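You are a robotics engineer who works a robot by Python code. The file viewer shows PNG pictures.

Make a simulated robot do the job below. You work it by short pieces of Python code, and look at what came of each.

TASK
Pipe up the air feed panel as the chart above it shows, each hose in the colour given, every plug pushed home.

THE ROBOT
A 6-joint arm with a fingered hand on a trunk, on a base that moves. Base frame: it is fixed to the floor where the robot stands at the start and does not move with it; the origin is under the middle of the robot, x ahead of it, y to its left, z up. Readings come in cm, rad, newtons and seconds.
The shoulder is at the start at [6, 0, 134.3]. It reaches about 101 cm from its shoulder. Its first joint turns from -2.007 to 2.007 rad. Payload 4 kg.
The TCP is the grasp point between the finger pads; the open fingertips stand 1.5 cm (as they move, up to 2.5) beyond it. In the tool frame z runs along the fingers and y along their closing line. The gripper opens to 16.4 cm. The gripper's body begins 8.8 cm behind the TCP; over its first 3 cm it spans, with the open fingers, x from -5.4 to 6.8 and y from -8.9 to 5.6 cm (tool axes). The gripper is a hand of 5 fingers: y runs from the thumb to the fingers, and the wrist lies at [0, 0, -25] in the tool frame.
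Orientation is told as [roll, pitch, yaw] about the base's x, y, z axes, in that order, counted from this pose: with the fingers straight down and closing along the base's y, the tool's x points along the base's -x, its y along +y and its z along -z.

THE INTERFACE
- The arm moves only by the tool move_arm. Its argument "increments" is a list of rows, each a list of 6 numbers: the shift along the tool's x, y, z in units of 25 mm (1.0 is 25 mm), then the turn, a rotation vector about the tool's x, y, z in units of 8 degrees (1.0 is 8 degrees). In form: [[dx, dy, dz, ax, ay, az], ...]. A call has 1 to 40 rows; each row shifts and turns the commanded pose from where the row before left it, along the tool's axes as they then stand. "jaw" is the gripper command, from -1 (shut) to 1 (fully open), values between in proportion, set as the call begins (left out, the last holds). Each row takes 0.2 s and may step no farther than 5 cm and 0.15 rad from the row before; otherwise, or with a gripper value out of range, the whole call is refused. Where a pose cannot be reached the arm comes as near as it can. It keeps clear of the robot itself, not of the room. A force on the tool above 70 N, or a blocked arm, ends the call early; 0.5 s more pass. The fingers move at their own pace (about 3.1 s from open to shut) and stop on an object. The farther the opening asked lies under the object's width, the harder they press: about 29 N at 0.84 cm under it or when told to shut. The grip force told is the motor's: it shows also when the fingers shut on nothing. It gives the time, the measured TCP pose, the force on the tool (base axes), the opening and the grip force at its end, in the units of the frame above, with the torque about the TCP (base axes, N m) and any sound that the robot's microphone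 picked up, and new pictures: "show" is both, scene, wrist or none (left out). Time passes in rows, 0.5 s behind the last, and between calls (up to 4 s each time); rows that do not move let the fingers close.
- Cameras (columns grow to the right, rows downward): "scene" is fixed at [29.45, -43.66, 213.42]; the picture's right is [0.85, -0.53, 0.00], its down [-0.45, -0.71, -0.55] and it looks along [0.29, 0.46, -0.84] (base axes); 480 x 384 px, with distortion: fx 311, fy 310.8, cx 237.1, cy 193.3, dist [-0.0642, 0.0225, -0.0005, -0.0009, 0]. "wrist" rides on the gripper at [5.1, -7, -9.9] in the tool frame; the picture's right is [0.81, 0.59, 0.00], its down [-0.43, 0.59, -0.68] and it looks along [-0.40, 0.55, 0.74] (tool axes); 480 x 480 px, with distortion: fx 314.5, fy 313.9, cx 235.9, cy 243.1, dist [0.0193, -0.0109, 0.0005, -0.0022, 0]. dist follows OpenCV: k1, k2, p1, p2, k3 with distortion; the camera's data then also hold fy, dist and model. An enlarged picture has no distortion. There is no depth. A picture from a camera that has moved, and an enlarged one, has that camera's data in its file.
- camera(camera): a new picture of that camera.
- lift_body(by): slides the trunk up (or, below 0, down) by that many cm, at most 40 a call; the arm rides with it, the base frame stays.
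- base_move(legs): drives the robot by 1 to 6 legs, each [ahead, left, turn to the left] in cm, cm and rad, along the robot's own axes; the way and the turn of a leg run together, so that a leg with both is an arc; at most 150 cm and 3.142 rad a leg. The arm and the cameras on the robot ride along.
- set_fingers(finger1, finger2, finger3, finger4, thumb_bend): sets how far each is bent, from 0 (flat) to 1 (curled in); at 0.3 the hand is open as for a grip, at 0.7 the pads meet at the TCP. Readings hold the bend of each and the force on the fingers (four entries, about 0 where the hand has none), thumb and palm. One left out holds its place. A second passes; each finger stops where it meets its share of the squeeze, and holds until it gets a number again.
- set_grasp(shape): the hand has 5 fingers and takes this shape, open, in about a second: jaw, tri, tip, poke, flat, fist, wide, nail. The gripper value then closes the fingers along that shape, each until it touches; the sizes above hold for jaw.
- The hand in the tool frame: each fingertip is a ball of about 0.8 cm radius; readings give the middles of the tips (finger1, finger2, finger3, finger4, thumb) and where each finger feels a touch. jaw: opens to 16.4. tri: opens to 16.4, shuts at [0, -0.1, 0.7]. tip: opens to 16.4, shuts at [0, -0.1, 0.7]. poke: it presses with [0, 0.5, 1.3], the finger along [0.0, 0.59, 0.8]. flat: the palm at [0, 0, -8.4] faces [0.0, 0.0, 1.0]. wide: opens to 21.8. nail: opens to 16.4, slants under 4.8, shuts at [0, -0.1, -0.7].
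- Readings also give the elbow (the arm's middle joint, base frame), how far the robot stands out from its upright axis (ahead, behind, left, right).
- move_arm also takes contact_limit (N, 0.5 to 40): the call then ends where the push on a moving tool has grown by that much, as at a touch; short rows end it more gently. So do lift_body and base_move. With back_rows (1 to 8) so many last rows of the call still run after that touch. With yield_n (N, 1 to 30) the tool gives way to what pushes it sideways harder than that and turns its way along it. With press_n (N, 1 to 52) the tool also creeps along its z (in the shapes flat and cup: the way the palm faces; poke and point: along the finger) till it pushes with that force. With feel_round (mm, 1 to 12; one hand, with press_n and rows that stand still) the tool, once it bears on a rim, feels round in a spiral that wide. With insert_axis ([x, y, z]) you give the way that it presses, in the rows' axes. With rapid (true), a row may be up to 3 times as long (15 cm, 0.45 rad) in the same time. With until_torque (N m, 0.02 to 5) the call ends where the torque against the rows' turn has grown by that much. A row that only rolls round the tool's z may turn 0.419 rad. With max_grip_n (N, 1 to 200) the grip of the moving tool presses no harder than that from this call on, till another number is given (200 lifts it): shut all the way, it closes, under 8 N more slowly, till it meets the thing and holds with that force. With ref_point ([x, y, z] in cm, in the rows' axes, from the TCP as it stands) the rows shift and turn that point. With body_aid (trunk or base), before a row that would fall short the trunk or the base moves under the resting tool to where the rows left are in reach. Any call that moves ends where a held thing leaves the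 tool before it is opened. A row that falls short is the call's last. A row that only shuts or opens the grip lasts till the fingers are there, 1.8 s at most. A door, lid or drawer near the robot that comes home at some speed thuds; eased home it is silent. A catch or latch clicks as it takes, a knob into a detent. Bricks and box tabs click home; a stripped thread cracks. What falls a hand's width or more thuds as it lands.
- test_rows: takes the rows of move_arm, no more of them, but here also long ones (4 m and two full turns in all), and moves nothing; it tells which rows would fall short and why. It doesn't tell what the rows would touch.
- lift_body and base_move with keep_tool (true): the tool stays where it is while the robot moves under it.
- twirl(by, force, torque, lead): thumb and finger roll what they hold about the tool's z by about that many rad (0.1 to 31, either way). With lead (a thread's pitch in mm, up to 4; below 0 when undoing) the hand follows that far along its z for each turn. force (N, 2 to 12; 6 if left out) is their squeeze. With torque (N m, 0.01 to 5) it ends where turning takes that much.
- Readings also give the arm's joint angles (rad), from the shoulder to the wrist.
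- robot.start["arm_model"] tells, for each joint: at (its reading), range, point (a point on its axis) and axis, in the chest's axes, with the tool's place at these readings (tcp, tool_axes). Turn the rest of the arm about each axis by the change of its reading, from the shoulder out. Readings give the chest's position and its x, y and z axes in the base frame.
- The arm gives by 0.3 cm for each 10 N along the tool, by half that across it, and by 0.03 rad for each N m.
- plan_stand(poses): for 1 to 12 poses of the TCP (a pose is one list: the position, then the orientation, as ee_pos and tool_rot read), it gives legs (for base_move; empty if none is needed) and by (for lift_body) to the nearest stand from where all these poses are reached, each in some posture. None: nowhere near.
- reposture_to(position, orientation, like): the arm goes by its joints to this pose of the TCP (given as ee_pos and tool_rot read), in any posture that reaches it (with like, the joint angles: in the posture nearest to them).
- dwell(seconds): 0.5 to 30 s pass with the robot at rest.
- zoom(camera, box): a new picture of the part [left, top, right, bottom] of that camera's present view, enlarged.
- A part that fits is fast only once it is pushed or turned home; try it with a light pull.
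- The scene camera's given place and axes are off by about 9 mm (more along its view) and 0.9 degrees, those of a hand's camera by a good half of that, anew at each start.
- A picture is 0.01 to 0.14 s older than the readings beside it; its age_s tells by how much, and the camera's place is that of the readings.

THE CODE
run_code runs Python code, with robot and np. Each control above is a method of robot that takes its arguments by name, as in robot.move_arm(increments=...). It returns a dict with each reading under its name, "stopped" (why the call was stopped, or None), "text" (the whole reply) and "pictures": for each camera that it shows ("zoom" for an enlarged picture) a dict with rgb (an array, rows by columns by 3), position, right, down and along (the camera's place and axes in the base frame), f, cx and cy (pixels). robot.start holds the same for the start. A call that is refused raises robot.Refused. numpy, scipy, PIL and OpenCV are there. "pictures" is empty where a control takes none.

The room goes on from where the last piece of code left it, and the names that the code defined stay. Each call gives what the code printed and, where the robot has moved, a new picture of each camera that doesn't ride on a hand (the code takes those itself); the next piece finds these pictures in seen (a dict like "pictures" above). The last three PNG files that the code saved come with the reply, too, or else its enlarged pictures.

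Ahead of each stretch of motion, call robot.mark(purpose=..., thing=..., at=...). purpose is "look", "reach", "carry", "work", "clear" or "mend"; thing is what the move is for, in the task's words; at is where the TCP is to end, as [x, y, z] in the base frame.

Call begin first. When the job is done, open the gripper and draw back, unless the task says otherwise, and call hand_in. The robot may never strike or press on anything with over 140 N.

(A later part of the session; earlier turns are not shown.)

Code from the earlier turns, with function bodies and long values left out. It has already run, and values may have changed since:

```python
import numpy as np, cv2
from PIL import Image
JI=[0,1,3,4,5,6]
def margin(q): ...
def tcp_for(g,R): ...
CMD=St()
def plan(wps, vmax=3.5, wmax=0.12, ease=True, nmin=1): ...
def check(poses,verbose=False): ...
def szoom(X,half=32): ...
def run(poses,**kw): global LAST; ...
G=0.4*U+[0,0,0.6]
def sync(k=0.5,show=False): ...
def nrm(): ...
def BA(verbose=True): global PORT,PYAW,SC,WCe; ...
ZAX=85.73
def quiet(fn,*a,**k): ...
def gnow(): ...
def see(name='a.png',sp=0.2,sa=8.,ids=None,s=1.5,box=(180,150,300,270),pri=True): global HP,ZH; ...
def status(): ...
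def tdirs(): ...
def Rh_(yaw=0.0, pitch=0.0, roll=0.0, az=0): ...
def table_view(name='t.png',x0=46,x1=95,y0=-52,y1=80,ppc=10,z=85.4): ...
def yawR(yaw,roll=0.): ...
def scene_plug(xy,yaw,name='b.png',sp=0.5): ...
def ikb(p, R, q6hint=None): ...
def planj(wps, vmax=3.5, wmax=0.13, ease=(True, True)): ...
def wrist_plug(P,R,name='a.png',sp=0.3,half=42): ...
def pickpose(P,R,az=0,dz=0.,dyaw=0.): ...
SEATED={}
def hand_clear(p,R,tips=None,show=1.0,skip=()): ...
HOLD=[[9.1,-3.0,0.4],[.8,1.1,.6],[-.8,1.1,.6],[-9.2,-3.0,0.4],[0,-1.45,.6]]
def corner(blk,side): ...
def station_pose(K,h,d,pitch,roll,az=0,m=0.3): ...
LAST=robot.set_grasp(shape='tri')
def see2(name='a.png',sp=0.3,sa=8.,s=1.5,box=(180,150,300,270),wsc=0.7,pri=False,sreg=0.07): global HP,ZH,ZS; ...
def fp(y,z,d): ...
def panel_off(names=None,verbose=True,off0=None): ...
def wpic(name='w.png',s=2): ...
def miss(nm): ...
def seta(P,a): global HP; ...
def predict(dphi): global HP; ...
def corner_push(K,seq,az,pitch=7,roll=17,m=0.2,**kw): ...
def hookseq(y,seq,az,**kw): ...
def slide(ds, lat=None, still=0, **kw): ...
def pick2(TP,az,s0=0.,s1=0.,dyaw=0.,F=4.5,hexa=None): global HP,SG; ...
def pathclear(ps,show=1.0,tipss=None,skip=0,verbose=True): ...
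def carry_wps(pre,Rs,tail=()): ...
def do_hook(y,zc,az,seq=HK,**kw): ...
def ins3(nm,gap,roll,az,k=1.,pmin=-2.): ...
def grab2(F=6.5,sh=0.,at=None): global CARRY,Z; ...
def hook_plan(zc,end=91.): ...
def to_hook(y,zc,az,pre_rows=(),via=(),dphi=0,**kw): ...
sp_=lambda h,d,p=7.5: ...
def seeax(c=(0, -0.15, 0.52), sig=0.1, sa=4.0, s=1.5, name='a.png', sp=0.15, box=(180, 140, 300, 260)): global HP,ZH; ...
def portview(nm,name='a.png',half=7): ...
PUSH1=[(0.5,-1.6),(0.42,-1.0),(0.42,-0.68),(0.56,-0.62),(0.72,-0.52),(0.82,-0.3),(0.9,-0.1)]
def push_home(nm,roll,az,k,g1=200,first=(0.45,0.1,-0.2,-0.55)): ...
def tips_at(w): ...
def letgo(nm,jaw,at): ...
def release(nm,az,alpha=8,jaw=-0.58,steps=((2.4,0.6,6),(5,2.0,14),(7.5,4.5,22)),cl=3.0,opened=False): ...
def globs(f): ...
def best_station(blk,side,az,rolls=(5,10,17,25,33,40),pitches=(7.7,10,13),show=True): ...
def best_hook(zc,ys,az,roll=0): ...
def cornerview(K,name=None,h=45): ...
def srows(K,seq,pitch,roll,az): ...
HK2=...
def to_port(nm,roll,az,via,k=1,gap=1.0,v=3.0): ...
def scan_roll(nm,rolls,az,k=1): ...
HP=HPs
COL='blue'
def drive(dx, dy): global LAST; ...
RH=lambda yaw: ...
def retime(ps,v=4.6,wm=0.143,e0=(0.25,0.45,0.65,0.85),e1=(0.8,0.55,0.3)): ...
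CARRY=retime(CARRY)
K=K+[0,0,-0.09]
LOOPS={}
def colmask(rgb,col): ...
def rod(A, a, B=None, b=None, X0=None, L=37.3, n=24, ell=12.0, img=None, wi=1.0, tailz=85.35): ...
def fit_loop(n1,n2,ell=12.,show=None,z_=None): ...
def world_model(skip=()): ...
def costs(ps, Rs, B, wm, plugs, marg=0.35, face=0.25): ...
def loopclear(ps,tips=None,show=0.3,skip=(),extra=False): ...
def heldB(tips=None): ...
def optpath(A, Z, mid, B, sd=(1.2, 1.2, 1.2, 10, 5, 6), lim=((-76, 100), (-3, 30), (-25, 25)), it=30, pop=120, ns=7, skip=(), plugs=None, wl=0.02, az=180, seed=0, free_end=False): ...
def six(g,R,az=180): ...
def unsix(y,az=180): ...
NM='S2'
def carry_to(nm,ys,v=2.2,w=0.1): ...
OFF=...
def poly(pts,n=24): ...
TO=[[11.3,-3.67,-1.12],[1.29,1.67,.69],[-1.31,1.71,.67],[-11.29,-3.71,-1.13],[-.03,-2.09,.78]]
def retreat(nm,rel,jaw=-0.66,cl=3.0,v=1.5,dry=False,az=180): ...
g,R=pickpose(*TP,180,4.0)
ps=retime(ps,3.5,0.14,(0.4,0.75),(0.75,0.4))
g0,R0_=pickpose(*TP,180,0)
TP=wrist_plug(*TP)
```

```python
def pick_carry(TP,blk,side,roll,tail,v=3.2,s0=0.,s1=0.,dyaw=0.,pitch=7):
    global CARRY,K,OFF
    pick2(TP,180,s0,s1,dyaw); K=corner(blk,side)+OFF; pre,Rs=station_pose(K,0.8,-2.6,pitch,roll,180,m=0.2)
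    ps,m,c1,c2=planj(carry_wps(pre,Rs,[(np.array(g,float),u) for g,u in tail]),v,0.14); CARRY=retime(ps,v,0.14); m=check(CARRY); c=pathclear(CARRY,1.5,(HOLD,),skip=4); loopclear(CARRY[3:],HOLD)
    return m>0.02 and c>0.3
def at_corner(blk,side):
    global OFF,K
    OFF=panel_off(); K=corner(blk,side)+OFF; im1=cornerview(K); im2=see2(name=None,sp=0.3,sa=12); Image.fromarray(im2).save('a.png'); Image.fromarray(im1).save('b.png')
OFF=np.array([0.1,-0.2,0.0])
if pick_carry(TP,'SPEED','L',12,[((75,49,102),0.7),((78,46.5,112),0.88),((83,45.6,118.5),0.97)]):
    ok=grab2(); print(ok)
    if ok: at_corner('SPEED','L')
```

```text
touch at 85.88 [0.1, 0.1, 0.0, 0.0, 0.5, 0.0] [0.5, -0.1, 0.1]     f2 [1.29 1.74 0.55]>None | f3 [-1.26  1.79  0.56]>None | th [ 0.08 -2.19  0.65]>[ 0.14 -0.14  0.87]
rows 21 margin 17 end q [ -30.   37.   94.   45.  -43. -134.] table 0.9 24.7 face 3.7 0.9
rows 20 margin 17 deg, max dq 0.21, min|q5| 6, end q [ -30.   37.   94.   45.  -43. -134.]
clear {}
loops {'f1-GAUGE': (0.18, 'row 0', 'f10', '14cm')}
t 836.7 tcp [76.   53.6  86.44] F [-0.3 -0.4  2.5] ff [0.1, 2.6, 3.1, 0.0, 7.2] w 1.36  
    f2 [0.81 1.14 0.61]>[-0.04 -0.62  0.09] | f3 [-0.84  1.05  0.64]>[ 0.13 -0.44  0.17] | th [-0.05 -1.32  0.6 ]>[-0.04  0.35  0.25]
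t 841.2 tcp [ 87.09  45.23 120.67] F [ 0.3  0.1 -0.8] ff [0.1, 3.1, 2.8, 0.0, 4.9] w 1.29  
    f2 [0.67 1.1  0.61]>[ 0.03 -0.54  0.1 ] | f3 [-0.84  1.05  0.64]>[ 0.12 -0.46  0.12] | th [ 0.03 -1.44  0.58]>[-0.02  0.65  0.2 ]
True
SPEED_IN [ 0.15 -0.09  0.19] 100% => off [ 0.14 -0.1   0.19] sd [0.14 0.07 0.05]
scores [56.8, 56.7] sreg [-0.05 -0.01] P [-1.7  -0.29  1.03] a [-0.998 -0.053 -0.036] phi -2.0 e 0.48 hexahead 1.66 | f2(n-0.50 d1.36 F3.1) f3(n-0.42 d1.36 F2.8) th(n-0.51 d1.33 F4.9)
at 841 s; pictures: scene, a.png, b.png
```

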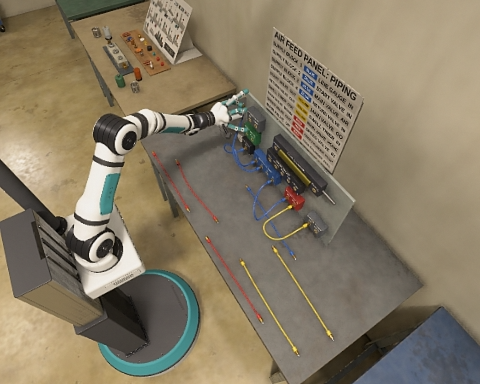

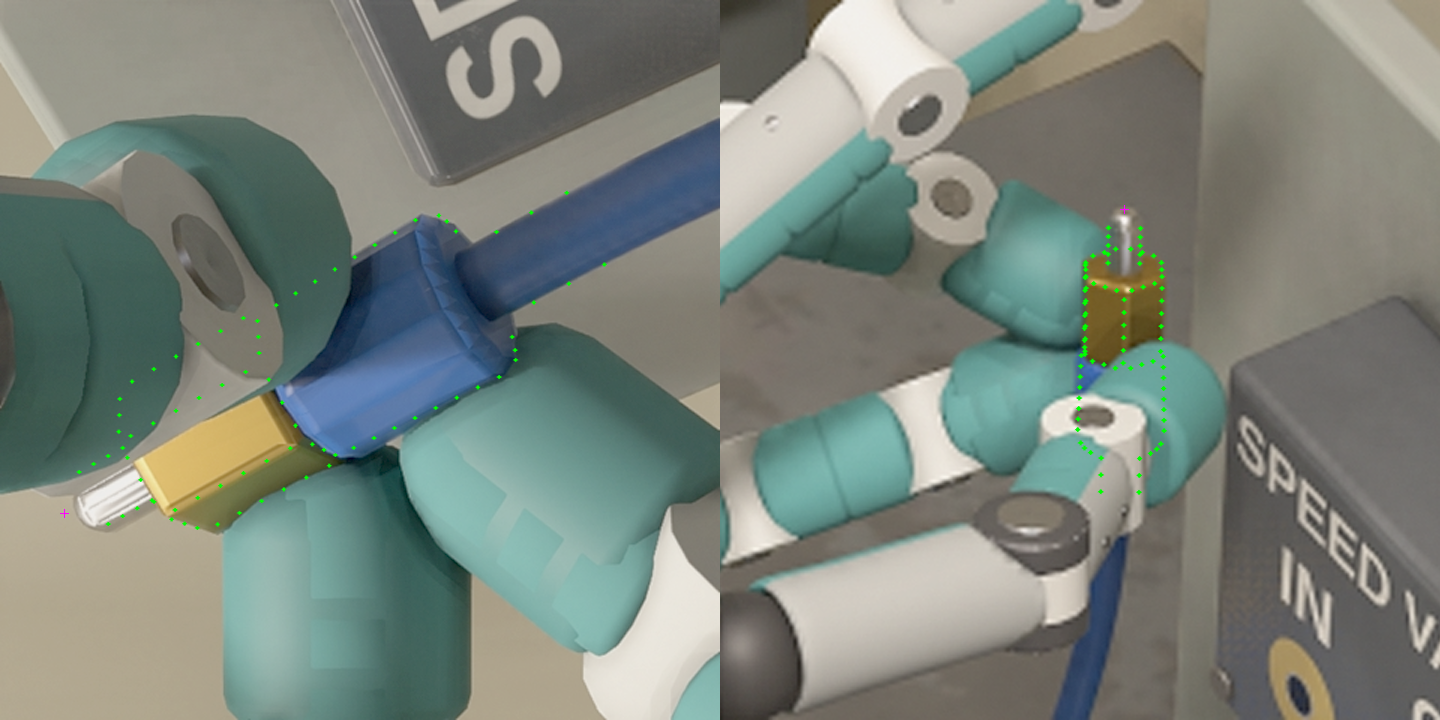

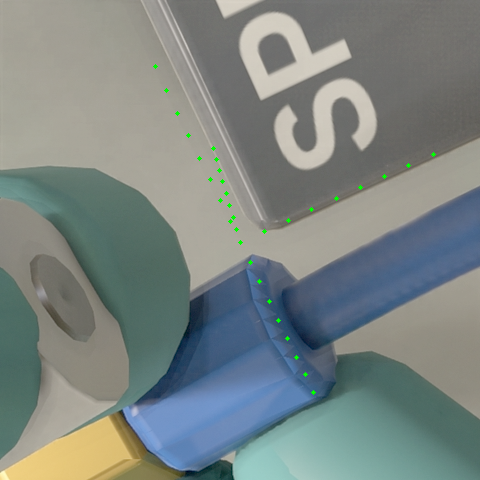

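```python
K=K+[0,0,-0.09]
robot.mark(purpose='work',thing='blue hose plug: tip it in the fingers at the block corner',at=list(map(float,K-0.6*nrm())))
corner_push(K,PUSH1+[(.93,.08),(.95,.2)],180,8,12); predict(35); im=see2(sp=.25,sa=9)
```

```text
t 843.5 tcp [ 89.94  45.39 120.58] F [-1.3 -0.6  0.4] ff [0.1, 2.6, 3.5, 0.1, 4.6] w 1.25  
    f2 [0.74 0.97 0.55]>[-0.51 -0.21 -0.13] | f3 [-0.71  1.02  0.57]>[ 0.17 -0.45  0.14] | th [-0.02 -1.23  0.61]>[ 0.    0.44 -0.12]
scores [49.3, 49.3] sreg [ 0.   -0.05] P [-1.35 -0.19  1.54] a [-0.804 -0.006  0.595] phi 36.5 e -0.03 hexahead 1.65 | f2(n0.45 d1.23 F2.6) f3(n-0.40 d1.27 F3.5) th(n0.04 d1.05 F4.6)
at 843 s; pictures: scene, a.png
```

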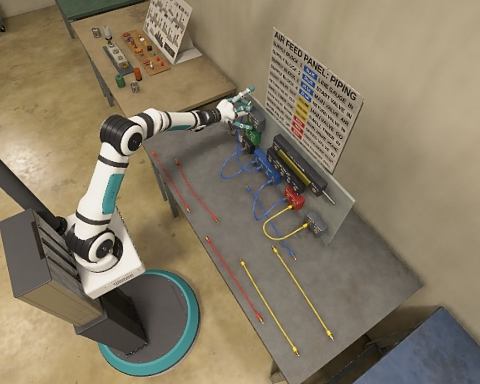

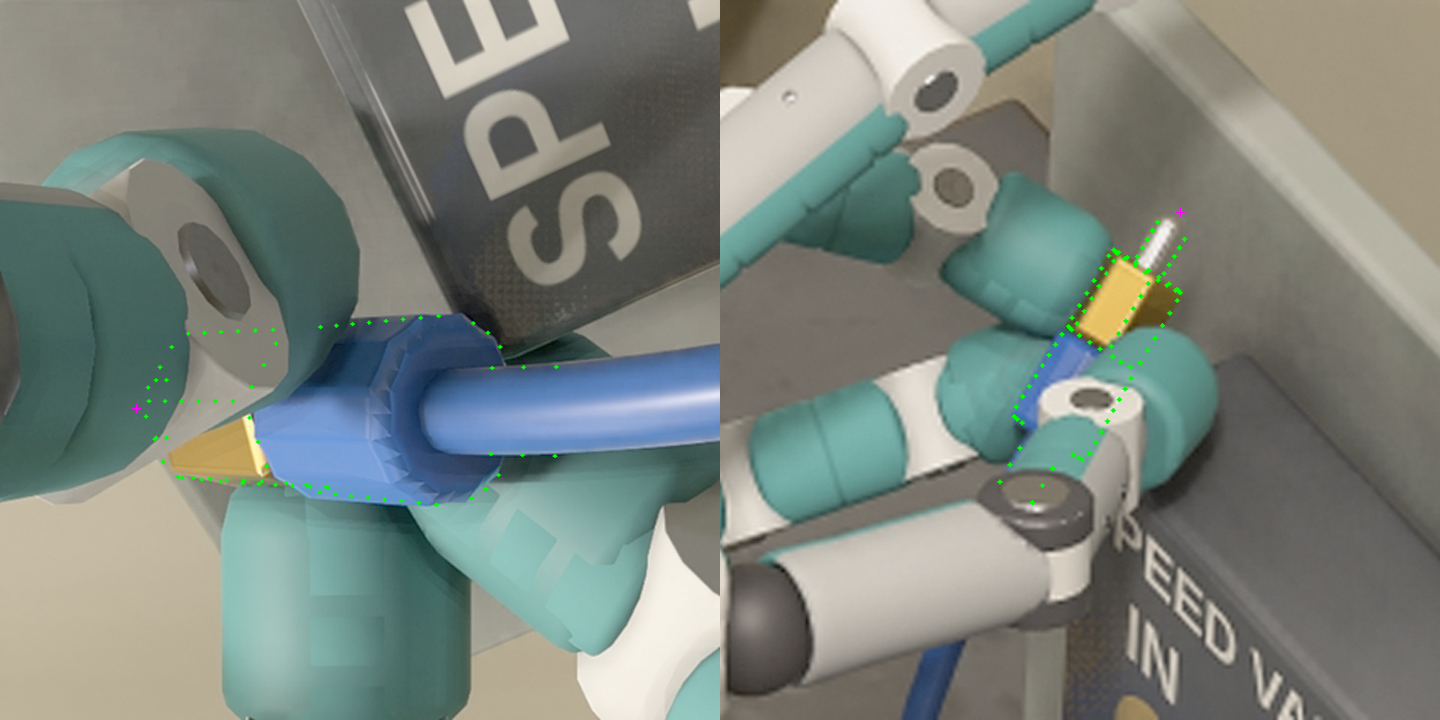

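```python
quiet(run,srows(K,[(.95,.3),(.95,.4)],8.5,12,180)); status(); tdirs(); predict(2); im=see2(sp=.15,sa=5)
```

```text
t 844.9 tcp [ 90.15  45.4  120.56] F [-0.3 -0.7  0.5] ff [0.1, 1.4, 2.8, 0.0, 3.5] w 1.26  
    f2 [0.74 0.97 0.55]>[-0.47 -0.42 -0.18] | f3 [-0.71  1.02  0.57]>[ 0.13 -0.48  0.12] | th [-0.02 -1.23  0.61]>[-0.19  0.48 -0.11]
scores [52.4, 52.3] sreg [-0.02 -0.08] P [-1.24 -0.21  1.51] a [-0.727  0.051  0.685] phi 43.3 e -0.17 hexahead 1.53 | f2(n0.65 d1.44 F1.4) f3(n-0.33 d1.32 F2.8) th(n0.18 d0.96 F3.5)
at 845 s; pictures: scene, a.png
```

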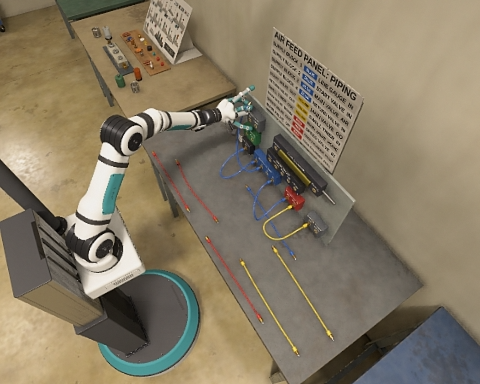

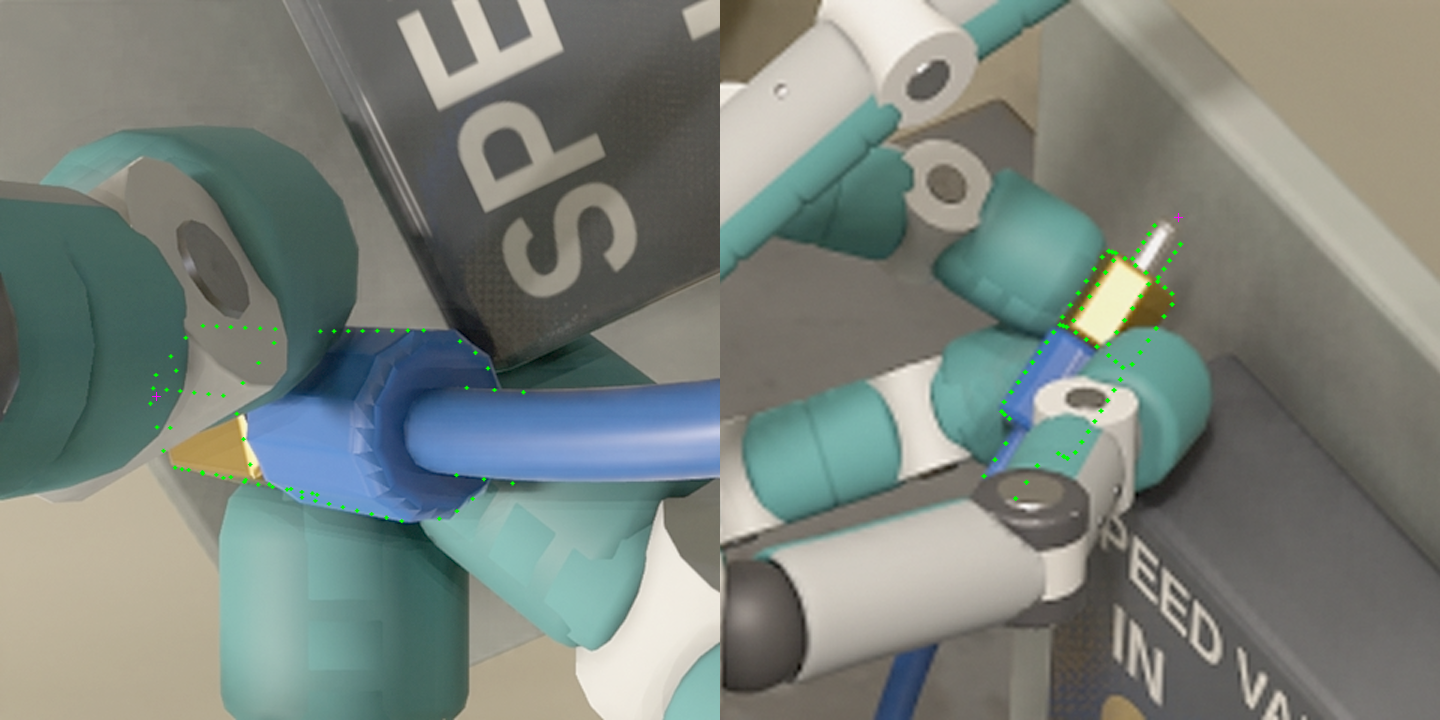

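```python
robot.mark(purpose='work',thing='blue hose plug: straighten in the fingers under the block edge',at=list(map(float,fp(37.6,112.2,-2.4))))
to_hook(37.6,112.6,180,via=[(44,119.3,-2.3),(38.3,111.2,-2.3)],jaw=-0.93,max_grip_n=7); OFF=panel_off(); im=see(); _=hook_plan(112.6)
```

```text
clear {'f2-START': (0.42, 10)}
t 847.7 tcp [ 88.62  37.68 110.38] F [ 0.3 -0.7 -0.1] ff [0.0, 1.9, 2.8, 0.0, 3.1] w 1.3  
    f2 [0.77 1.08 0.66]>[-0.51 -0.37 -0.27] | f3 [-0.65  1.1   0.61]>[ 0.18 -0.43 -0.01] | th [-0.04 -1.11  0.56]>[-0.07  0.37  0.02]
SPEED_OUT [ 0.15 -0.21  0.1 ] 71% | START_OUT [ 0.2  -0.23  0.11] 100% => off [ 0.19 -0.22  0.11] sd [0.08 0.07 0.03]
scores [21.7, 21.6, 21.6] P [-1.44 -0.13  1.77] a [-0.739 -0.066  0.67 ] phi 42.2 e -0.10 hexahead 1.87 | f2(n0.66 d1.24 F1.9) f3(n-0.33 d1.18 F2.8) th(n0.04 d1.11 F3.1)
hexahead 1.91 phi 42 pin centre in by 0.60 [[110.05, -1.06], [110.35, -1.06], [110.66, -1.37], [111.01, -1.62], [111.4, -1.79], [111.82, -1.91], [112.25, -2.04]]
at 848 s; pictures: scene, a.png
```

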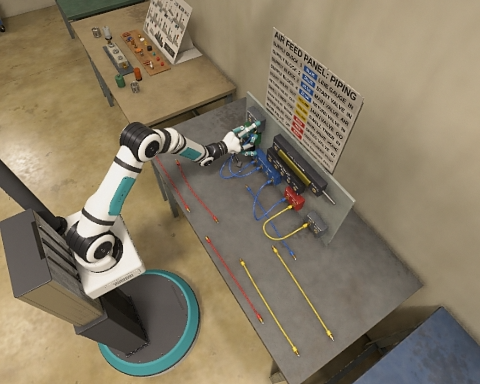

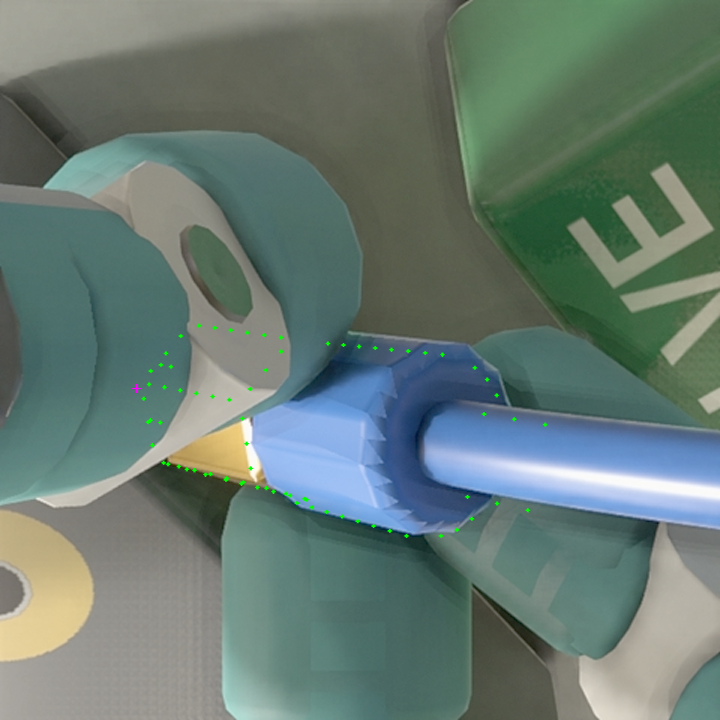

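```python
do_hook(37.6,112.6,180,[(-2.3,-0.82,1.5)]+HK2[1:],jaw=-1,max_grip_n=7.5); seta([-0.02,-0.2,1.75],[-0.03,0.0,1]); im=seeax(sa=6)
```

```text
t 849.7 tcp [ 87.96  37.55 112.32] F [-0.1  0.4 -2.6] ff [0.0, 3.6, 1.9, 0.1, 3.6] w 1.14  
    f2 [0.67 0.88 0.54]>[-0.36 -0.48 -0.03] | f3 [-0.73  0.78  0.49]>[ 0.47 -0.15  0.04] | th [ 0.03 -1.08  0.47]>[-0.13  0.33  0.04]
scores [25.8, 25.8, 25.8] P [-0.02 -0.24  1.67] a [0.018 0.062 0.998] phi 91.1 e -0.04 hexahead 1.16 | f2(n0.71 d1.38 F3.6) f3(n-0.68 d1.29 F1.9) th(n0.08 d0.77 F3.6)
at 850 s; pictures: scene, a.png
```

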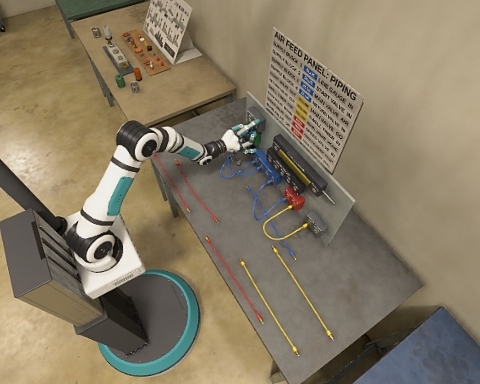

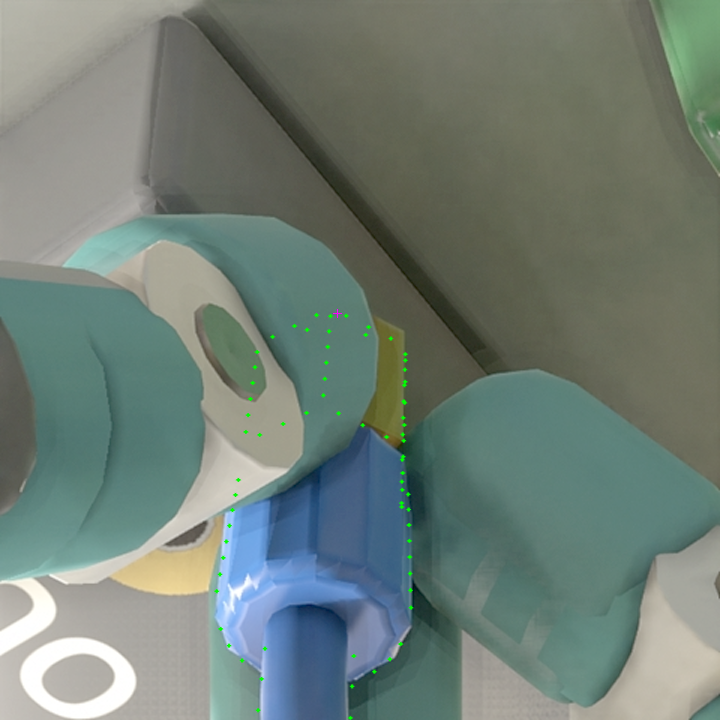

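```python
hookseq(37.6,[(112.2,-1.8,.5)]*2,180,max_grip_n=16); im=seeax(); LOOPS.pop(('S2',None))
NM='START_IN'; seta(HP[0]*[0.5,1,1],[-0.02,-0.02,1])
def scan2(nm,rolls,az=180):
    for r_ in rolls:
        g,R=ins3(nm,-1.05,r_,az,1); p=tcp_for(g,R); q=ikb(p,R)[0]; hc={k:v for k,v in hand_clear(p-OFF,R,None,0.8).items() if k[:2] in('f1','f4','wr','ca','pa','ne') or 'plug' in k or 'TABLE' in k}
        print(r_,np.degrees(q[JI]).round(0),'m%.0f'%np.degrees(margin(q)),hc,end=' '); loopclear([(p,R)])
scan2(NM,(-60,-50,-40,-30,-20))
```

```text
t 850.9 tcp [ 87.96  37.55 112.32] F [-0.2 -0.3 -1.3] ff [0.0, 9.1, 7.2, 0.0, 10.9] w 1.04  
    f2 [0.64 0.77 0.51]>[-0.32 -0.32 -0.02] | f3 [-0.65  0.77  0.51]>[ 0.25 -0.23 -0.07] | th [-0.01 -0.97  0.5 ]>[-0.14  0.23 -0.08]
scores [25.8, 25.8, 25.7] P [-0.08 -0.18  1.62] a [0.005 0.087 0.996] phi 90.3 e -0.08 hexahead 1.10 | f2(n0.73 d1.27 F9.1) f3(n-0.56 d1.19 F7.2) th(n0.08 d0.69 F10.9)
-60 [ -29.   60.   86.   34.  -59. -168.] m4 {} loops {}
-50 [ -28.   60.   86.   33.  -59. -158.] m14 {} loops {}
-40 [ -28.   60.   86.   33.  -59. -148.] m22 {'f1-SUPPLY': 0.42} loops {}
-30 [ -28.   60.   86.   32.  -59. -137.] m22 {'f1-SUPPLY': 0.38} loops {}
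-20 [ -28.   60.   86.   32.  -59. -127.] m22 {'f4-SPEED': -0.01} loops {}
at 851 s; pictures: scene, a.png
```

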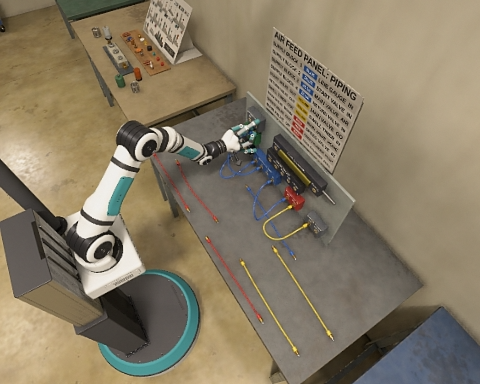

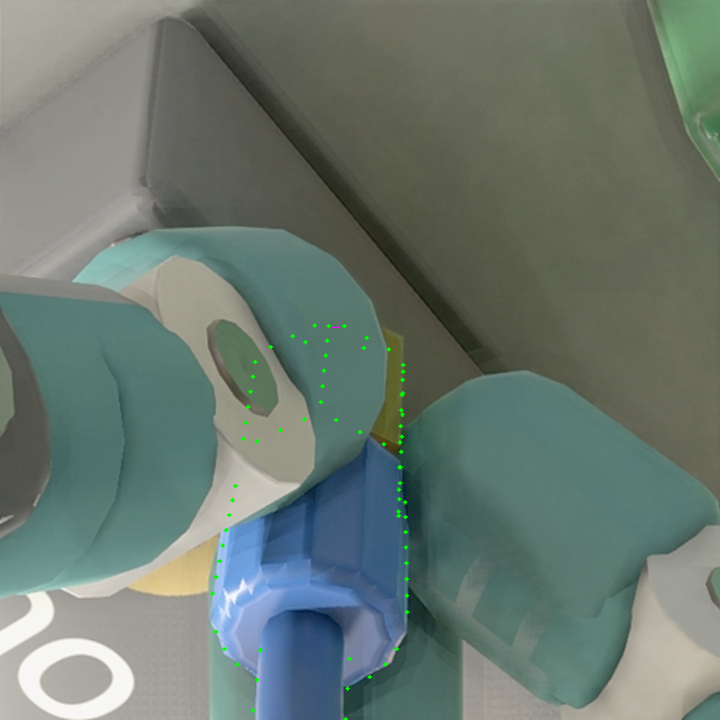

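```python
ROLL=-50; g,R=ins3(NM,1.0,ROLL,180,1)
to_port(NM,ROLL,180,[(fp(37.9,111.5,-3.4),None),(g-1.0*nrm()+[0,-1.0,1.5],'end')],v=2.5)
OFF=panel_off(); im=see2(sp=.15,sa=5); miss(NM)
```

```text
clear {}
t 853.8 tcp [ 86.68  44.62 104.01] F [ 0.1 -0.3 -0.2] ff [0.0, 6.1, 5.6, 0.0, 7.1] w 0.94  
    f2 [0.64 0.77 0.51]>[-0.41 -0.37 -0.01] | f3 [-0.7   0.79  0.44]>[ 0.3  -0.32  0.03] | th [ 0.01 -1.05  0.44]>[-0.14  0.33  0.03]
START_IN [ 0.09 -0.02  0.19] 54% | START_OUT [ 0.08 -0.01  0.21] 100% => off [ 0.1  -0.01  0.2 ] sd [0.12 0.05 0.04]
scores [36.7, 33.9] sreg [-0.06 -0.03] P [-0.1  -0.24  1.88] a [0.025 0.008 1.   ] phi 91.4 e -0.13 hexahead 1.42 | f2(n0.78 d1.28 F6.1) f3(n-0.56 d1.18 F5.6) th(n0.15 d0.81 F7.1)
pin end: gap 0.62 left -0.17 up -0.13 | tilt left -0.9 up -2.9
at 854 s; pictures: scene, a.png
```

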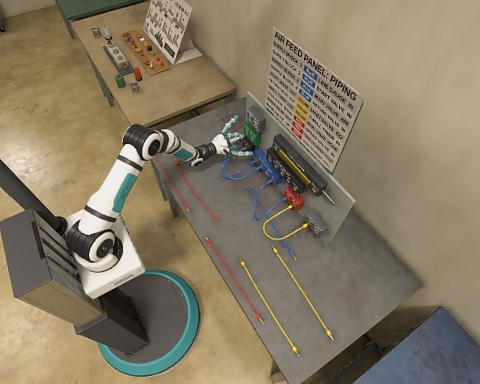

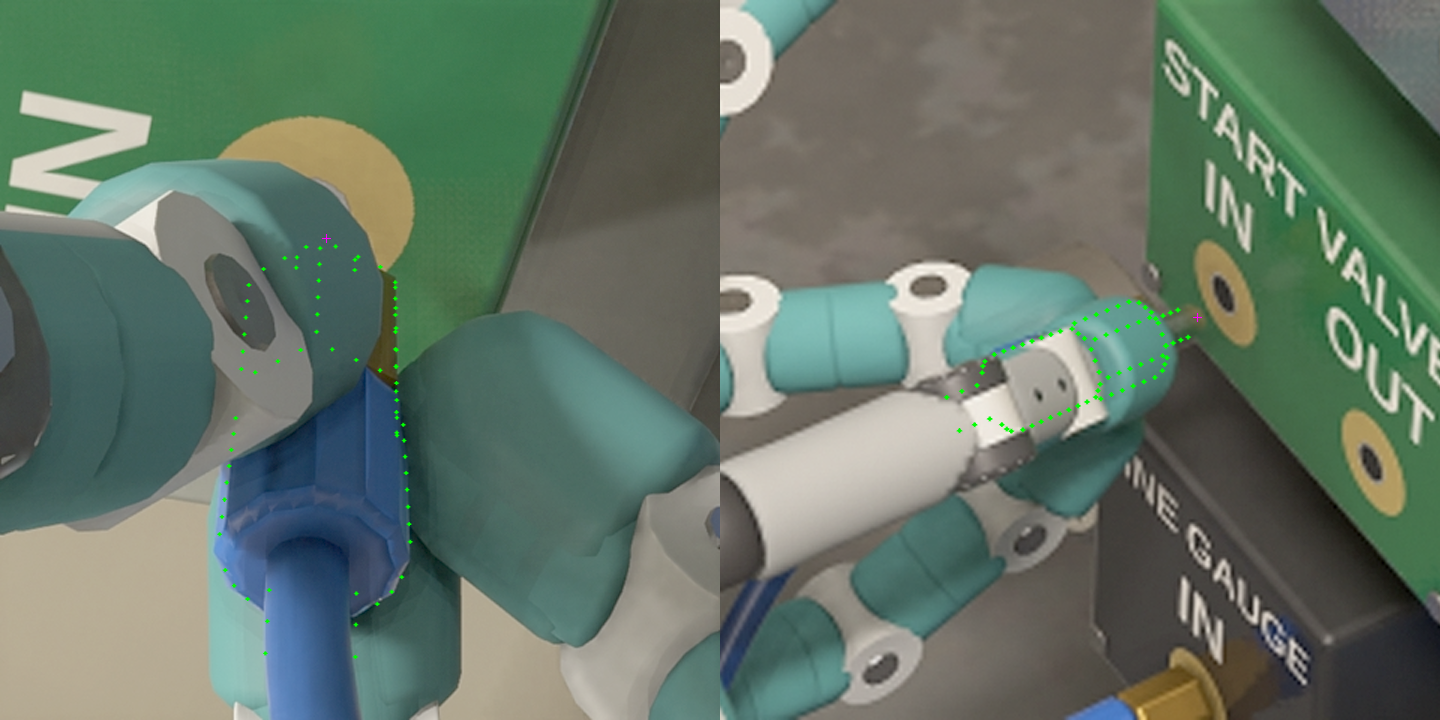

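```python
seta([-0.1,-0.24,1.88],[0.015,0.0,1]); ok=push_home(NM,ROLL,180,1,first=(0.4,0.1,-0.2,-0.55)); print(ok); portview(NM,half=10)
```

```text
t 855.1 tcp [ 87.88  44.81 103.96] F [-4.6 -0.9 -0.7] ff [0.1, 15.2, 15.1, 0.1, 20.6] w 1.0  
t 856.2 tcp [ 88.93  44.82 103.96] F [-13.2  -3.2   0.2] ff [0.0, 18.5, 17.7, 0.1, 27.1] w 1.01  ['heard: snap']
t 857.1 tcp [ 88.1   44.81 103.96] F [ 3.9 -0.1 -0.7] ff [0.0, 15.6, 14.9, 0.0, 19.3] w 1.0  
gap at the pull -0.78
True
at 857 s; pictures: scene, a.png
```

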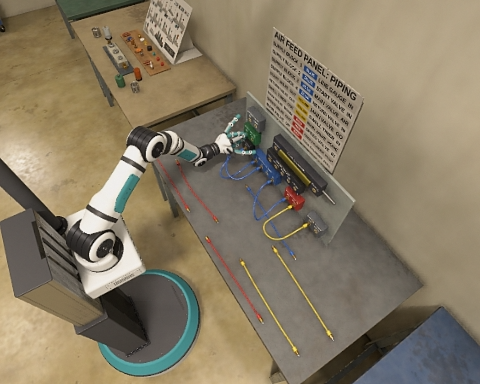

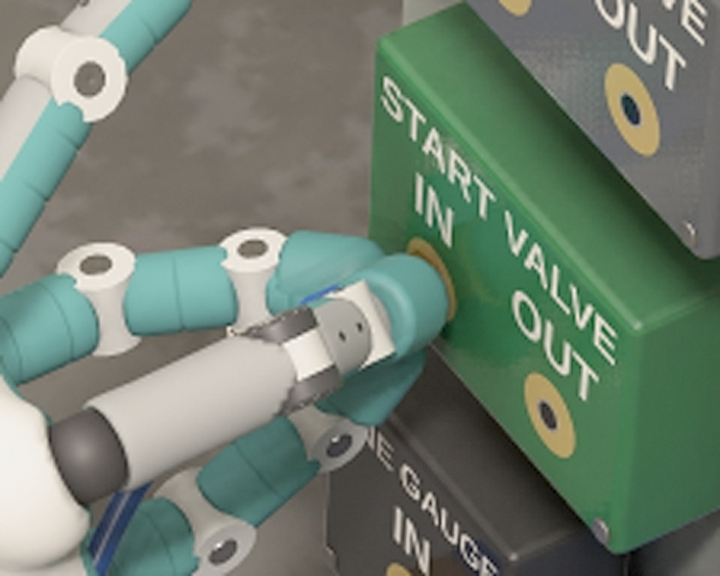

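```python
release(NM,180,alpha=8,jaw=-0.62); wpic(); table_view()
```

```text
t 858.2 tcp [ 88.28  44.81 103.96] F [-0.1 -0.5 -1.9] ff [0.0, 0.1, 0.1, 0.0, 0.0] w 2.88  
u [-0.01  0.67  0.74]
clear {'f2-plug START_IN': (0.47, 1), 'f3-START': (0.53, 0), 'th-START': (0.54, 0), 'f2-START': (0.57, 0)}
Traceback (most recent call last):
  File "code375", line 1, in <module>
    release(NM,180,alpha=8,jaw=-0.62); wpic(); table_view()
    ~~~~~~~^^^^^^^^^^^^^^^^^^^^^^^^^^
  File "code308", line 12, in release
    if quiet(check,ps)<0.02 or c<-0.05: raise RuntimeError('retreat not clear')
                                        ^^^^^^^^^^^^^^^^^^^^^^^^^^^^^^^^^^^^^^^
RuntimeError: retreat not clear
at 858 s; pictures: scene
```

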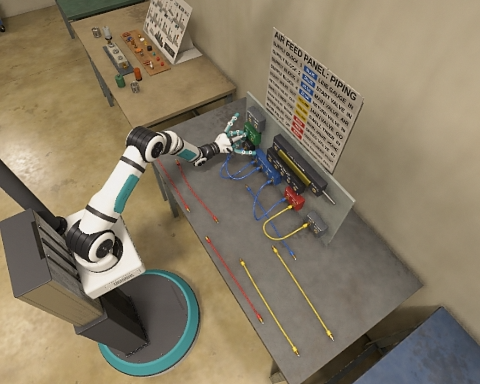

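```python
def go6(rel,cl=3.0,v=1.5,tips=None,az=180,**kw):
    A=six(gnow(),CMD.R,az); ps=plan([unsix(A+y,az) for y in np.array(rel,float)],v,0.09,True); m=check(ps); c=pathclear(ps,0.5,(tips or TO,)); loopclear(ps,tips or TO,0.1)
    if m<0.02 or c<-0.05: print('not run'); return
    quiet(run,ps,**({'contact_limit':cl} if cl else {}),**kw); status()
go6([(-0.6,1.6,1.8,2,2,0),(-2,3.2,3.9,8,7,0),(-4.8,4.2,7,20,16,0)]); wpic(); table_view()
```

```text
rows 9 margin 15 deg, max dq 0.06, min|q5| 42, end q [ -34.   43.   95.   51.  -42. -153.]
clear {'f2-plug START_IN': (0.23, 1), 'th-START': (0.38, 0), 'th-plug START_IN': (0.45, 0), 'f2-START': (0.48, 0)}
loops {}
t 862.7 tcp [ 83.48  49.06 111.18] F [-1.   0.3  0. ] ff [0.0, 0.0, 0.0, 0.1, 0.1] w 3.19
at 863 s; pictures: scene, w.png, t.png
```

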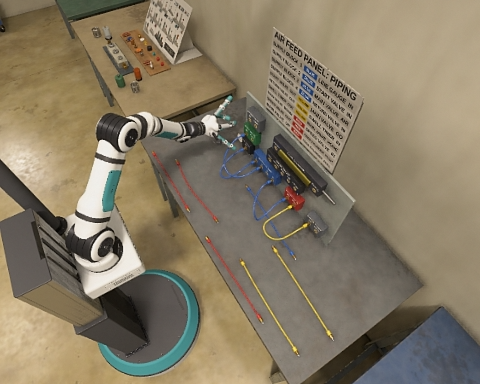

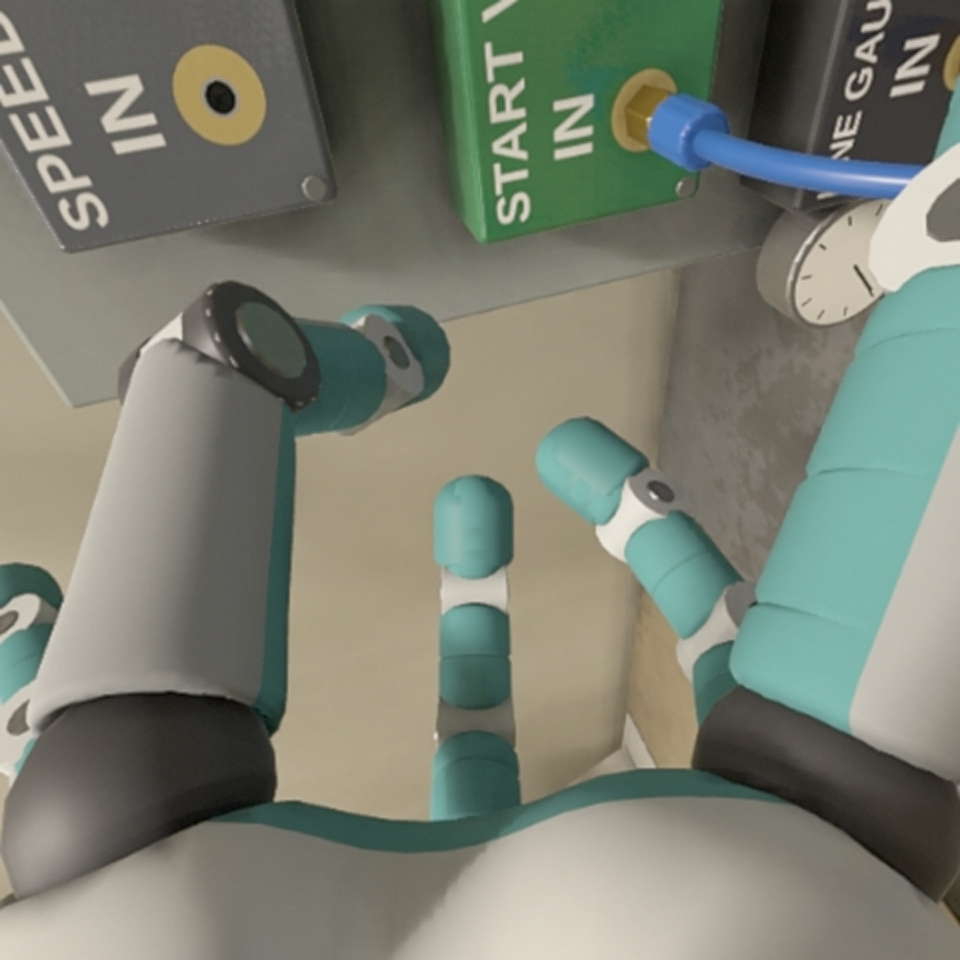

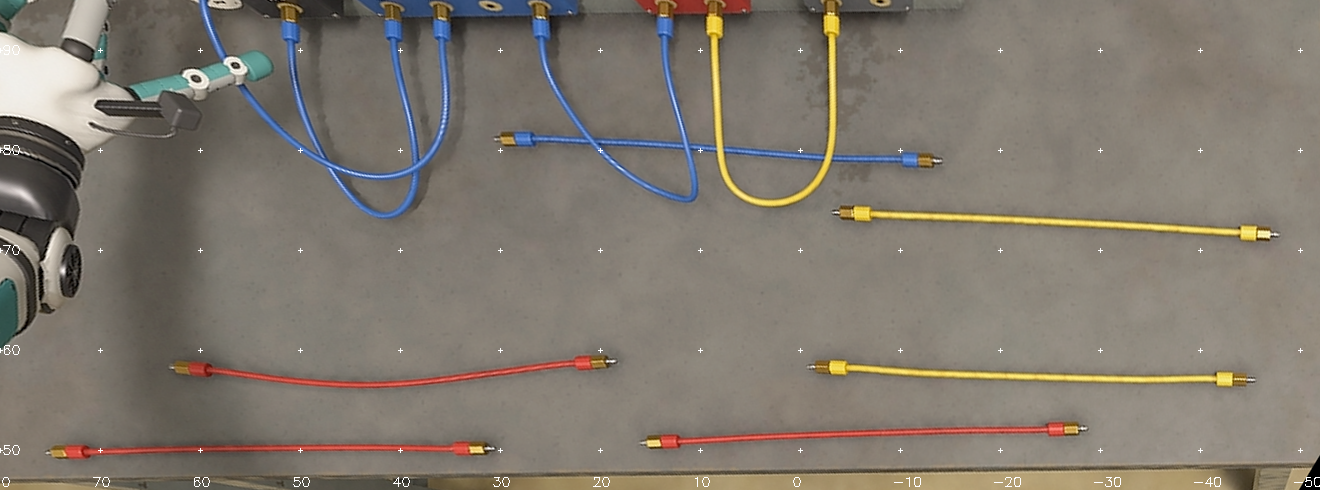

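```python
z_=szoom(np.array([80,37,93.]),40); TP=scene_plug((79,-13.5),-93)
im=fit_loop('S2','START_IN',z_=z_); Image.fromarray(im).save('a.png'); print(LOOPS[('S2','START_IN')][::2].round(1).tolist())
print(HOLD)
def station_clear(blk,side,roll,pitch=8.5,yaw=0):
    K=corner(blk,side)+OFF; ps=srows(K,[(0.8,-2.6)]+PUSH1+[(.95,.2),(.95,.45)],pitch,roll,180); q=ikb(*ps[-1])[0]
    print(blk,side,roll,pitch,np.degrees(q[JI]).round(0),end=' '); pathclear(ps,0.6,(HOLD,)); loopclear(ps,HOLD)
def hook_clear(y,zc=112.6):
    ps=[(tcp_for(fp(y,zc+z,d),Rh_(pitch=p,az=180)),Rh_(pitch=p,az=180)) for z,d,p in HK2]; print('hook',y,np.degrees(ikb(*ps[0])[0][JI]).round(0),end=' '); pathclear(ps,0.6,(HOLD,)); loopclear(ps,HOLD)
for a in (('MAIN','L',12),('CYL','L',12),('CYL','L',20),('SPEED','L',12)): station_clear(*a)
for y in (37.6,24.6,23.5,-2.6): hook_clear(y)
```

```text
scene plug [ 78.85 -13.4   85.74] yaw -92.6 score 56.6
[[87.3, 30.8, 93.5], [84.2, 30.7, 93.0], [81.3, 31.0, 92.1], [78.5, 32.1, 91.3], [76.1, 34.0, 91.2], [74.7, 36.6, 92.1], [74.4, 39.2, 93.7], [75.3, 41.3, 95.8], [76.8, 42.8, 98.0], [78.9, 43.8, 100.1], [81.3, 44.4, 101.9], [84.1, 44.6, 103.3], [87.1, 44.8, 104.0]]
[[9.1, -3.0, 0.4], [0.8, 1.1, 0.6], [-0.8, 1.1, 0.6], [-9.2, -3.0, 0.4], [0, -1.45, 0.6]]
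MAIN L 12 8.5 [ -12.   44.   99.   16.  -46. -112.] clear {'f1-MAIN': (0.13, 9), 'th-MAIN': (0.18, 3), 'f2-MAIN': (0.28, 7), 'f4-PLATE': (0.34, 9)}
loops {}
CYL L 12 8.5 [  -9.   32.  102.   15.  -36. -113.] clear {'f1-BARREL': (-0.5, 9), 'f1-CYL': (0.13, 9), 'th-CYL': (0.18, 3), 'f2-CYL': (0.28, 7)}
loops {}
CYL L 20 8.5 [  -9.   32.  102.   15.  -36. -121.] clear {'f1-BARREL': (-1.12, 9), 'f1-CYL': (-0.07, 9), 'f2-CYL': (0.26, 7), 'th-CYL': (0.31, 3)}
loops {}
SPEED L 12 8.5 [ -28.   41.   87.   48.  -39. -138.] clear {'f1-SPEED': (0.13, 9), 'th-SPEED': (0.18, 3), 'f2-SPEED': (0.28, 7)}
loops {}
hook 37.6 [ -22.   49.   96.   26.  -56. -105.] clear {'f2-START': (0.1, 0), 'f4-SPEED': (0.32, 0)}
loops {}
hook 24.6 [ -9.  46. 103.  10. -58. -95.] clear {'f4-CYL': (-0.02, 0), 'f2-MAIN': (0.1, 0), 'th-MAIN': (0.59, 0)}
loops {}
hook 23.5 [ -8.  46. 104.   8. -58. -94.] clear {'f4-CYL': (-0.02, 0), 'f2-MAIN': (0.1, 0), 'th-BARREL': (0.31, 7), 'th-MAIN': (0.59, 0)}
loops {}
hook -2.6 [ 20.  49.  96. -26. -56. -76.] clear {'f3-BARREL': (-0.27, 1), 'f4-CYL': (0.39, 0)}
loops {}
at 863 s; pictures: b.png, a.png
```

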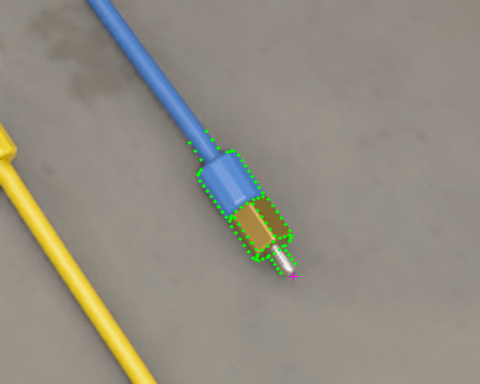

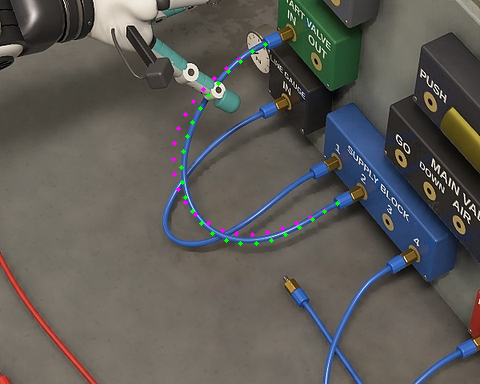

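```python
def reach(TP,via,dz=2.5,dyaw=0.,dry=False,v=4.):
    global TPn
    g,R=pickpose(*TP,180,dz,dyaw); ps,m,_,_=planj([(np.array(a,float),u) for a,u in via]+[(g+[0,0,5.5],0.98),(g,R)],v,0.14); ps=retime(ps,v,0.14,(0.4,0.75),(0.75,0.5,0.3)); m=check(ps); c=pathclear(ps,2,(TO,)); lc=loopclear(ps,TO,1.0)
    g0,R0_=pickpose(*TP,180,0,dyaw); print('at the pick: margin %.0f'%np.degrees(margin(ikb(tcp_for(g0,R0_),R0_)[0])),end=' '); loopclear([(tcp_for(g0,R0_)+OFF,R0_)],HOLD,0.5)
    if dry or m<0.02 or c<0.5 or min([v_[0] for v_ in lc.values()],default=1)<0: print('not run'); return TP
    robot.mark(purpose='reach',thing=COL+' hose plug',at=list(map(float,g0)))
    quiet(run,ps,jaw=-0.66); status(); sync(0.6); return wrist_plug(*TP)
TP=reach(TP,[((79,38,113),0.12),((76,10,107),0.6)]); wpic()
```

```text
rows 26 margin 18 end q [ 23.  72.  45.  -0.  63. -20.] table 6.4 2.4 face 3.6 6.1
rows 23 margin 18 deg, max dq 0.19, min|q5| 2, end q [ 23.  72.  45.  -0.  63. -20.]
clear {}
loops {}
at the pick: margin 19 loops {'f1-DW_IN': (-1.12, 'row 0', 'f11', '12cm')}
t 867.7 tcp [ 79.12 -11.87  89.  ] F [ 0.2 -0.1 -0.5] ff [0.0, 0.0, 0.1, 0.1, 0.1] w 2.85  
wrist plug [ 78.66 -13.32  85.69] d [-0.19  0.09 -0.05] yaw -89.7 score 28.6 meas-cmd [ 0.03 -0.04  0.04]
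at 868 s; pictures: scene, a.png, w.png
```

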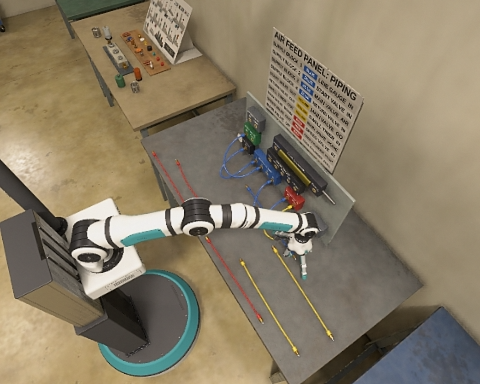

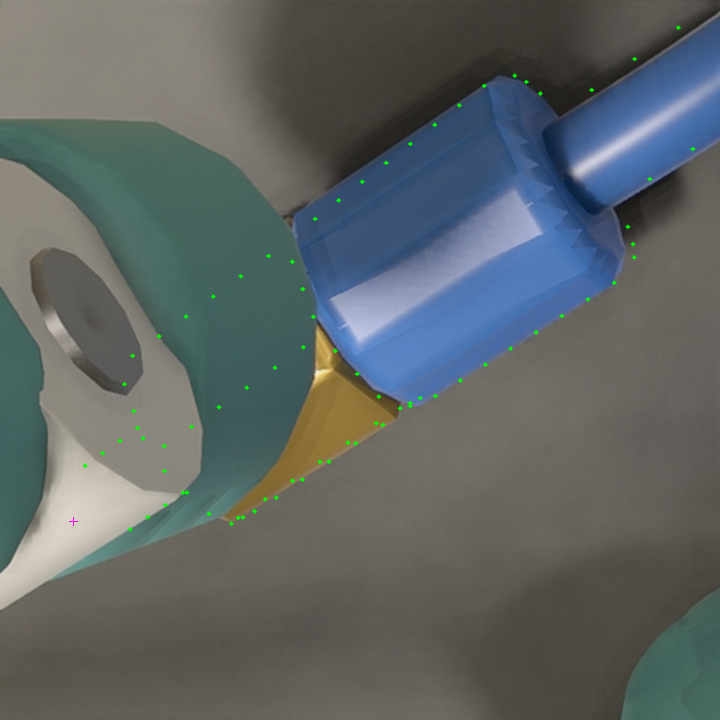

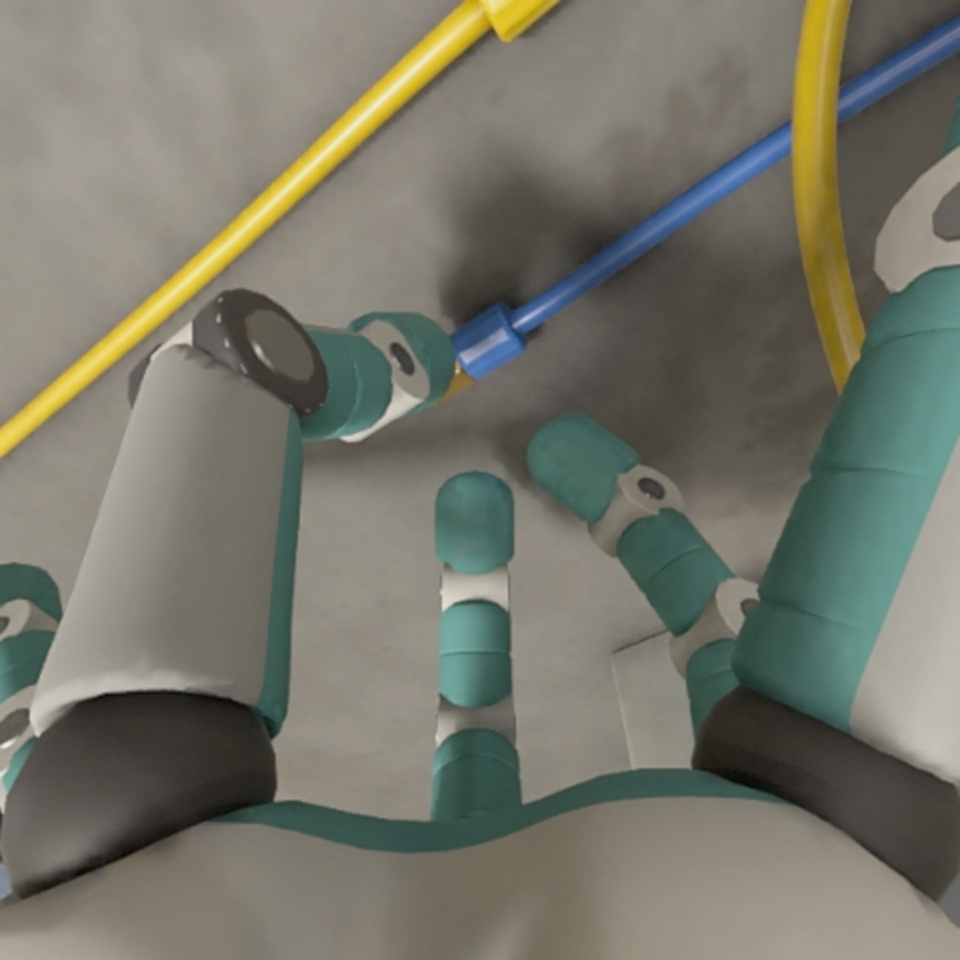

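```python
TP=(np.array([78.66,-13.38,85.72]),yawR(-92))
pick2(TP,180)
OFF=np.array([0.1,-0.15,0.1]); K=corner('MAIN','L')+OFF; pre,Rs=station_pose(K,0.8,-2.6,7,12,180,m=0.2); g=gnow(); up=np.array([0,0,1.])
RH=lambda yaw,p=8:Rh_(yaw=yaw,pitch=p,az=180)
wps=[(g+1.6*up,0.01),(g+6*up,0.08),(np.array([78.2,-17.5,94.5]),0.22),(np.array([77.5,-25,102.]),0.48),(np.array([75.5,-30,114.]),0.78),(np.array([71.5,-22,126.]),RH(-25,12)),(np.array([68,-5,130.]),RH(-15,14)),(np.array([68,8,127.]),RH(-6,14)),(np.array([76,18,118.]),0.5),(pre,Rs)]
ps,m,c1,c2=planj(wps,4.7,0.145); CARRY=retime(ps); check(CARRY); pathclear(CARRY,1.5,(HOLD,),skip=4); loopclear(CARRY[2:],HOLD)
print([ (p+R_@G).round(0).tolist() for p,R_ in CARRY[::3]])
```

```text
touch at 85.88 [0.0, 0.7, 1.1, 0.0, 0.3, 0.0] [-1.2, -0.5, 2.1]     f2 [1.36 1.68 0.61]>[-0.49  0.11  1.03] | f3 [-1.22  1.63  0.57]>[-0.08 -0.17  0.94] | th [ 0.08 -2.15  0.55]>None
rows 32 margin 6 end q [ -13.   42.  105.   16.  -51. -111.] table 1.3 14.3 face 4.2 0.9
rows 31 margin 6 deg, max dq 0.15, min|q5| 1, end q [ -13.   42.  105.   16.  -51. -111.]
clear {}
loops {'f1-DW_IN': (0.17, 'row 0', 'f10', '13cm')}
[[79.0, -12.0, 87.0], [79.0, -14.0, 93.0], [78.0, -23.0, 99.0], [77.0, -28.0, 108.0], [74.0, -29.0, 119.0], [71.0, -19.0, 127.0], [68.0, -6.0, 130.0], [68.0, 7.0, 127.0], [74.0, 16.0, 120.0], [83.0, 24.0, 113.0], [88.0, 28.0, 110.0]]
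at 869 s; pictures: scene
```

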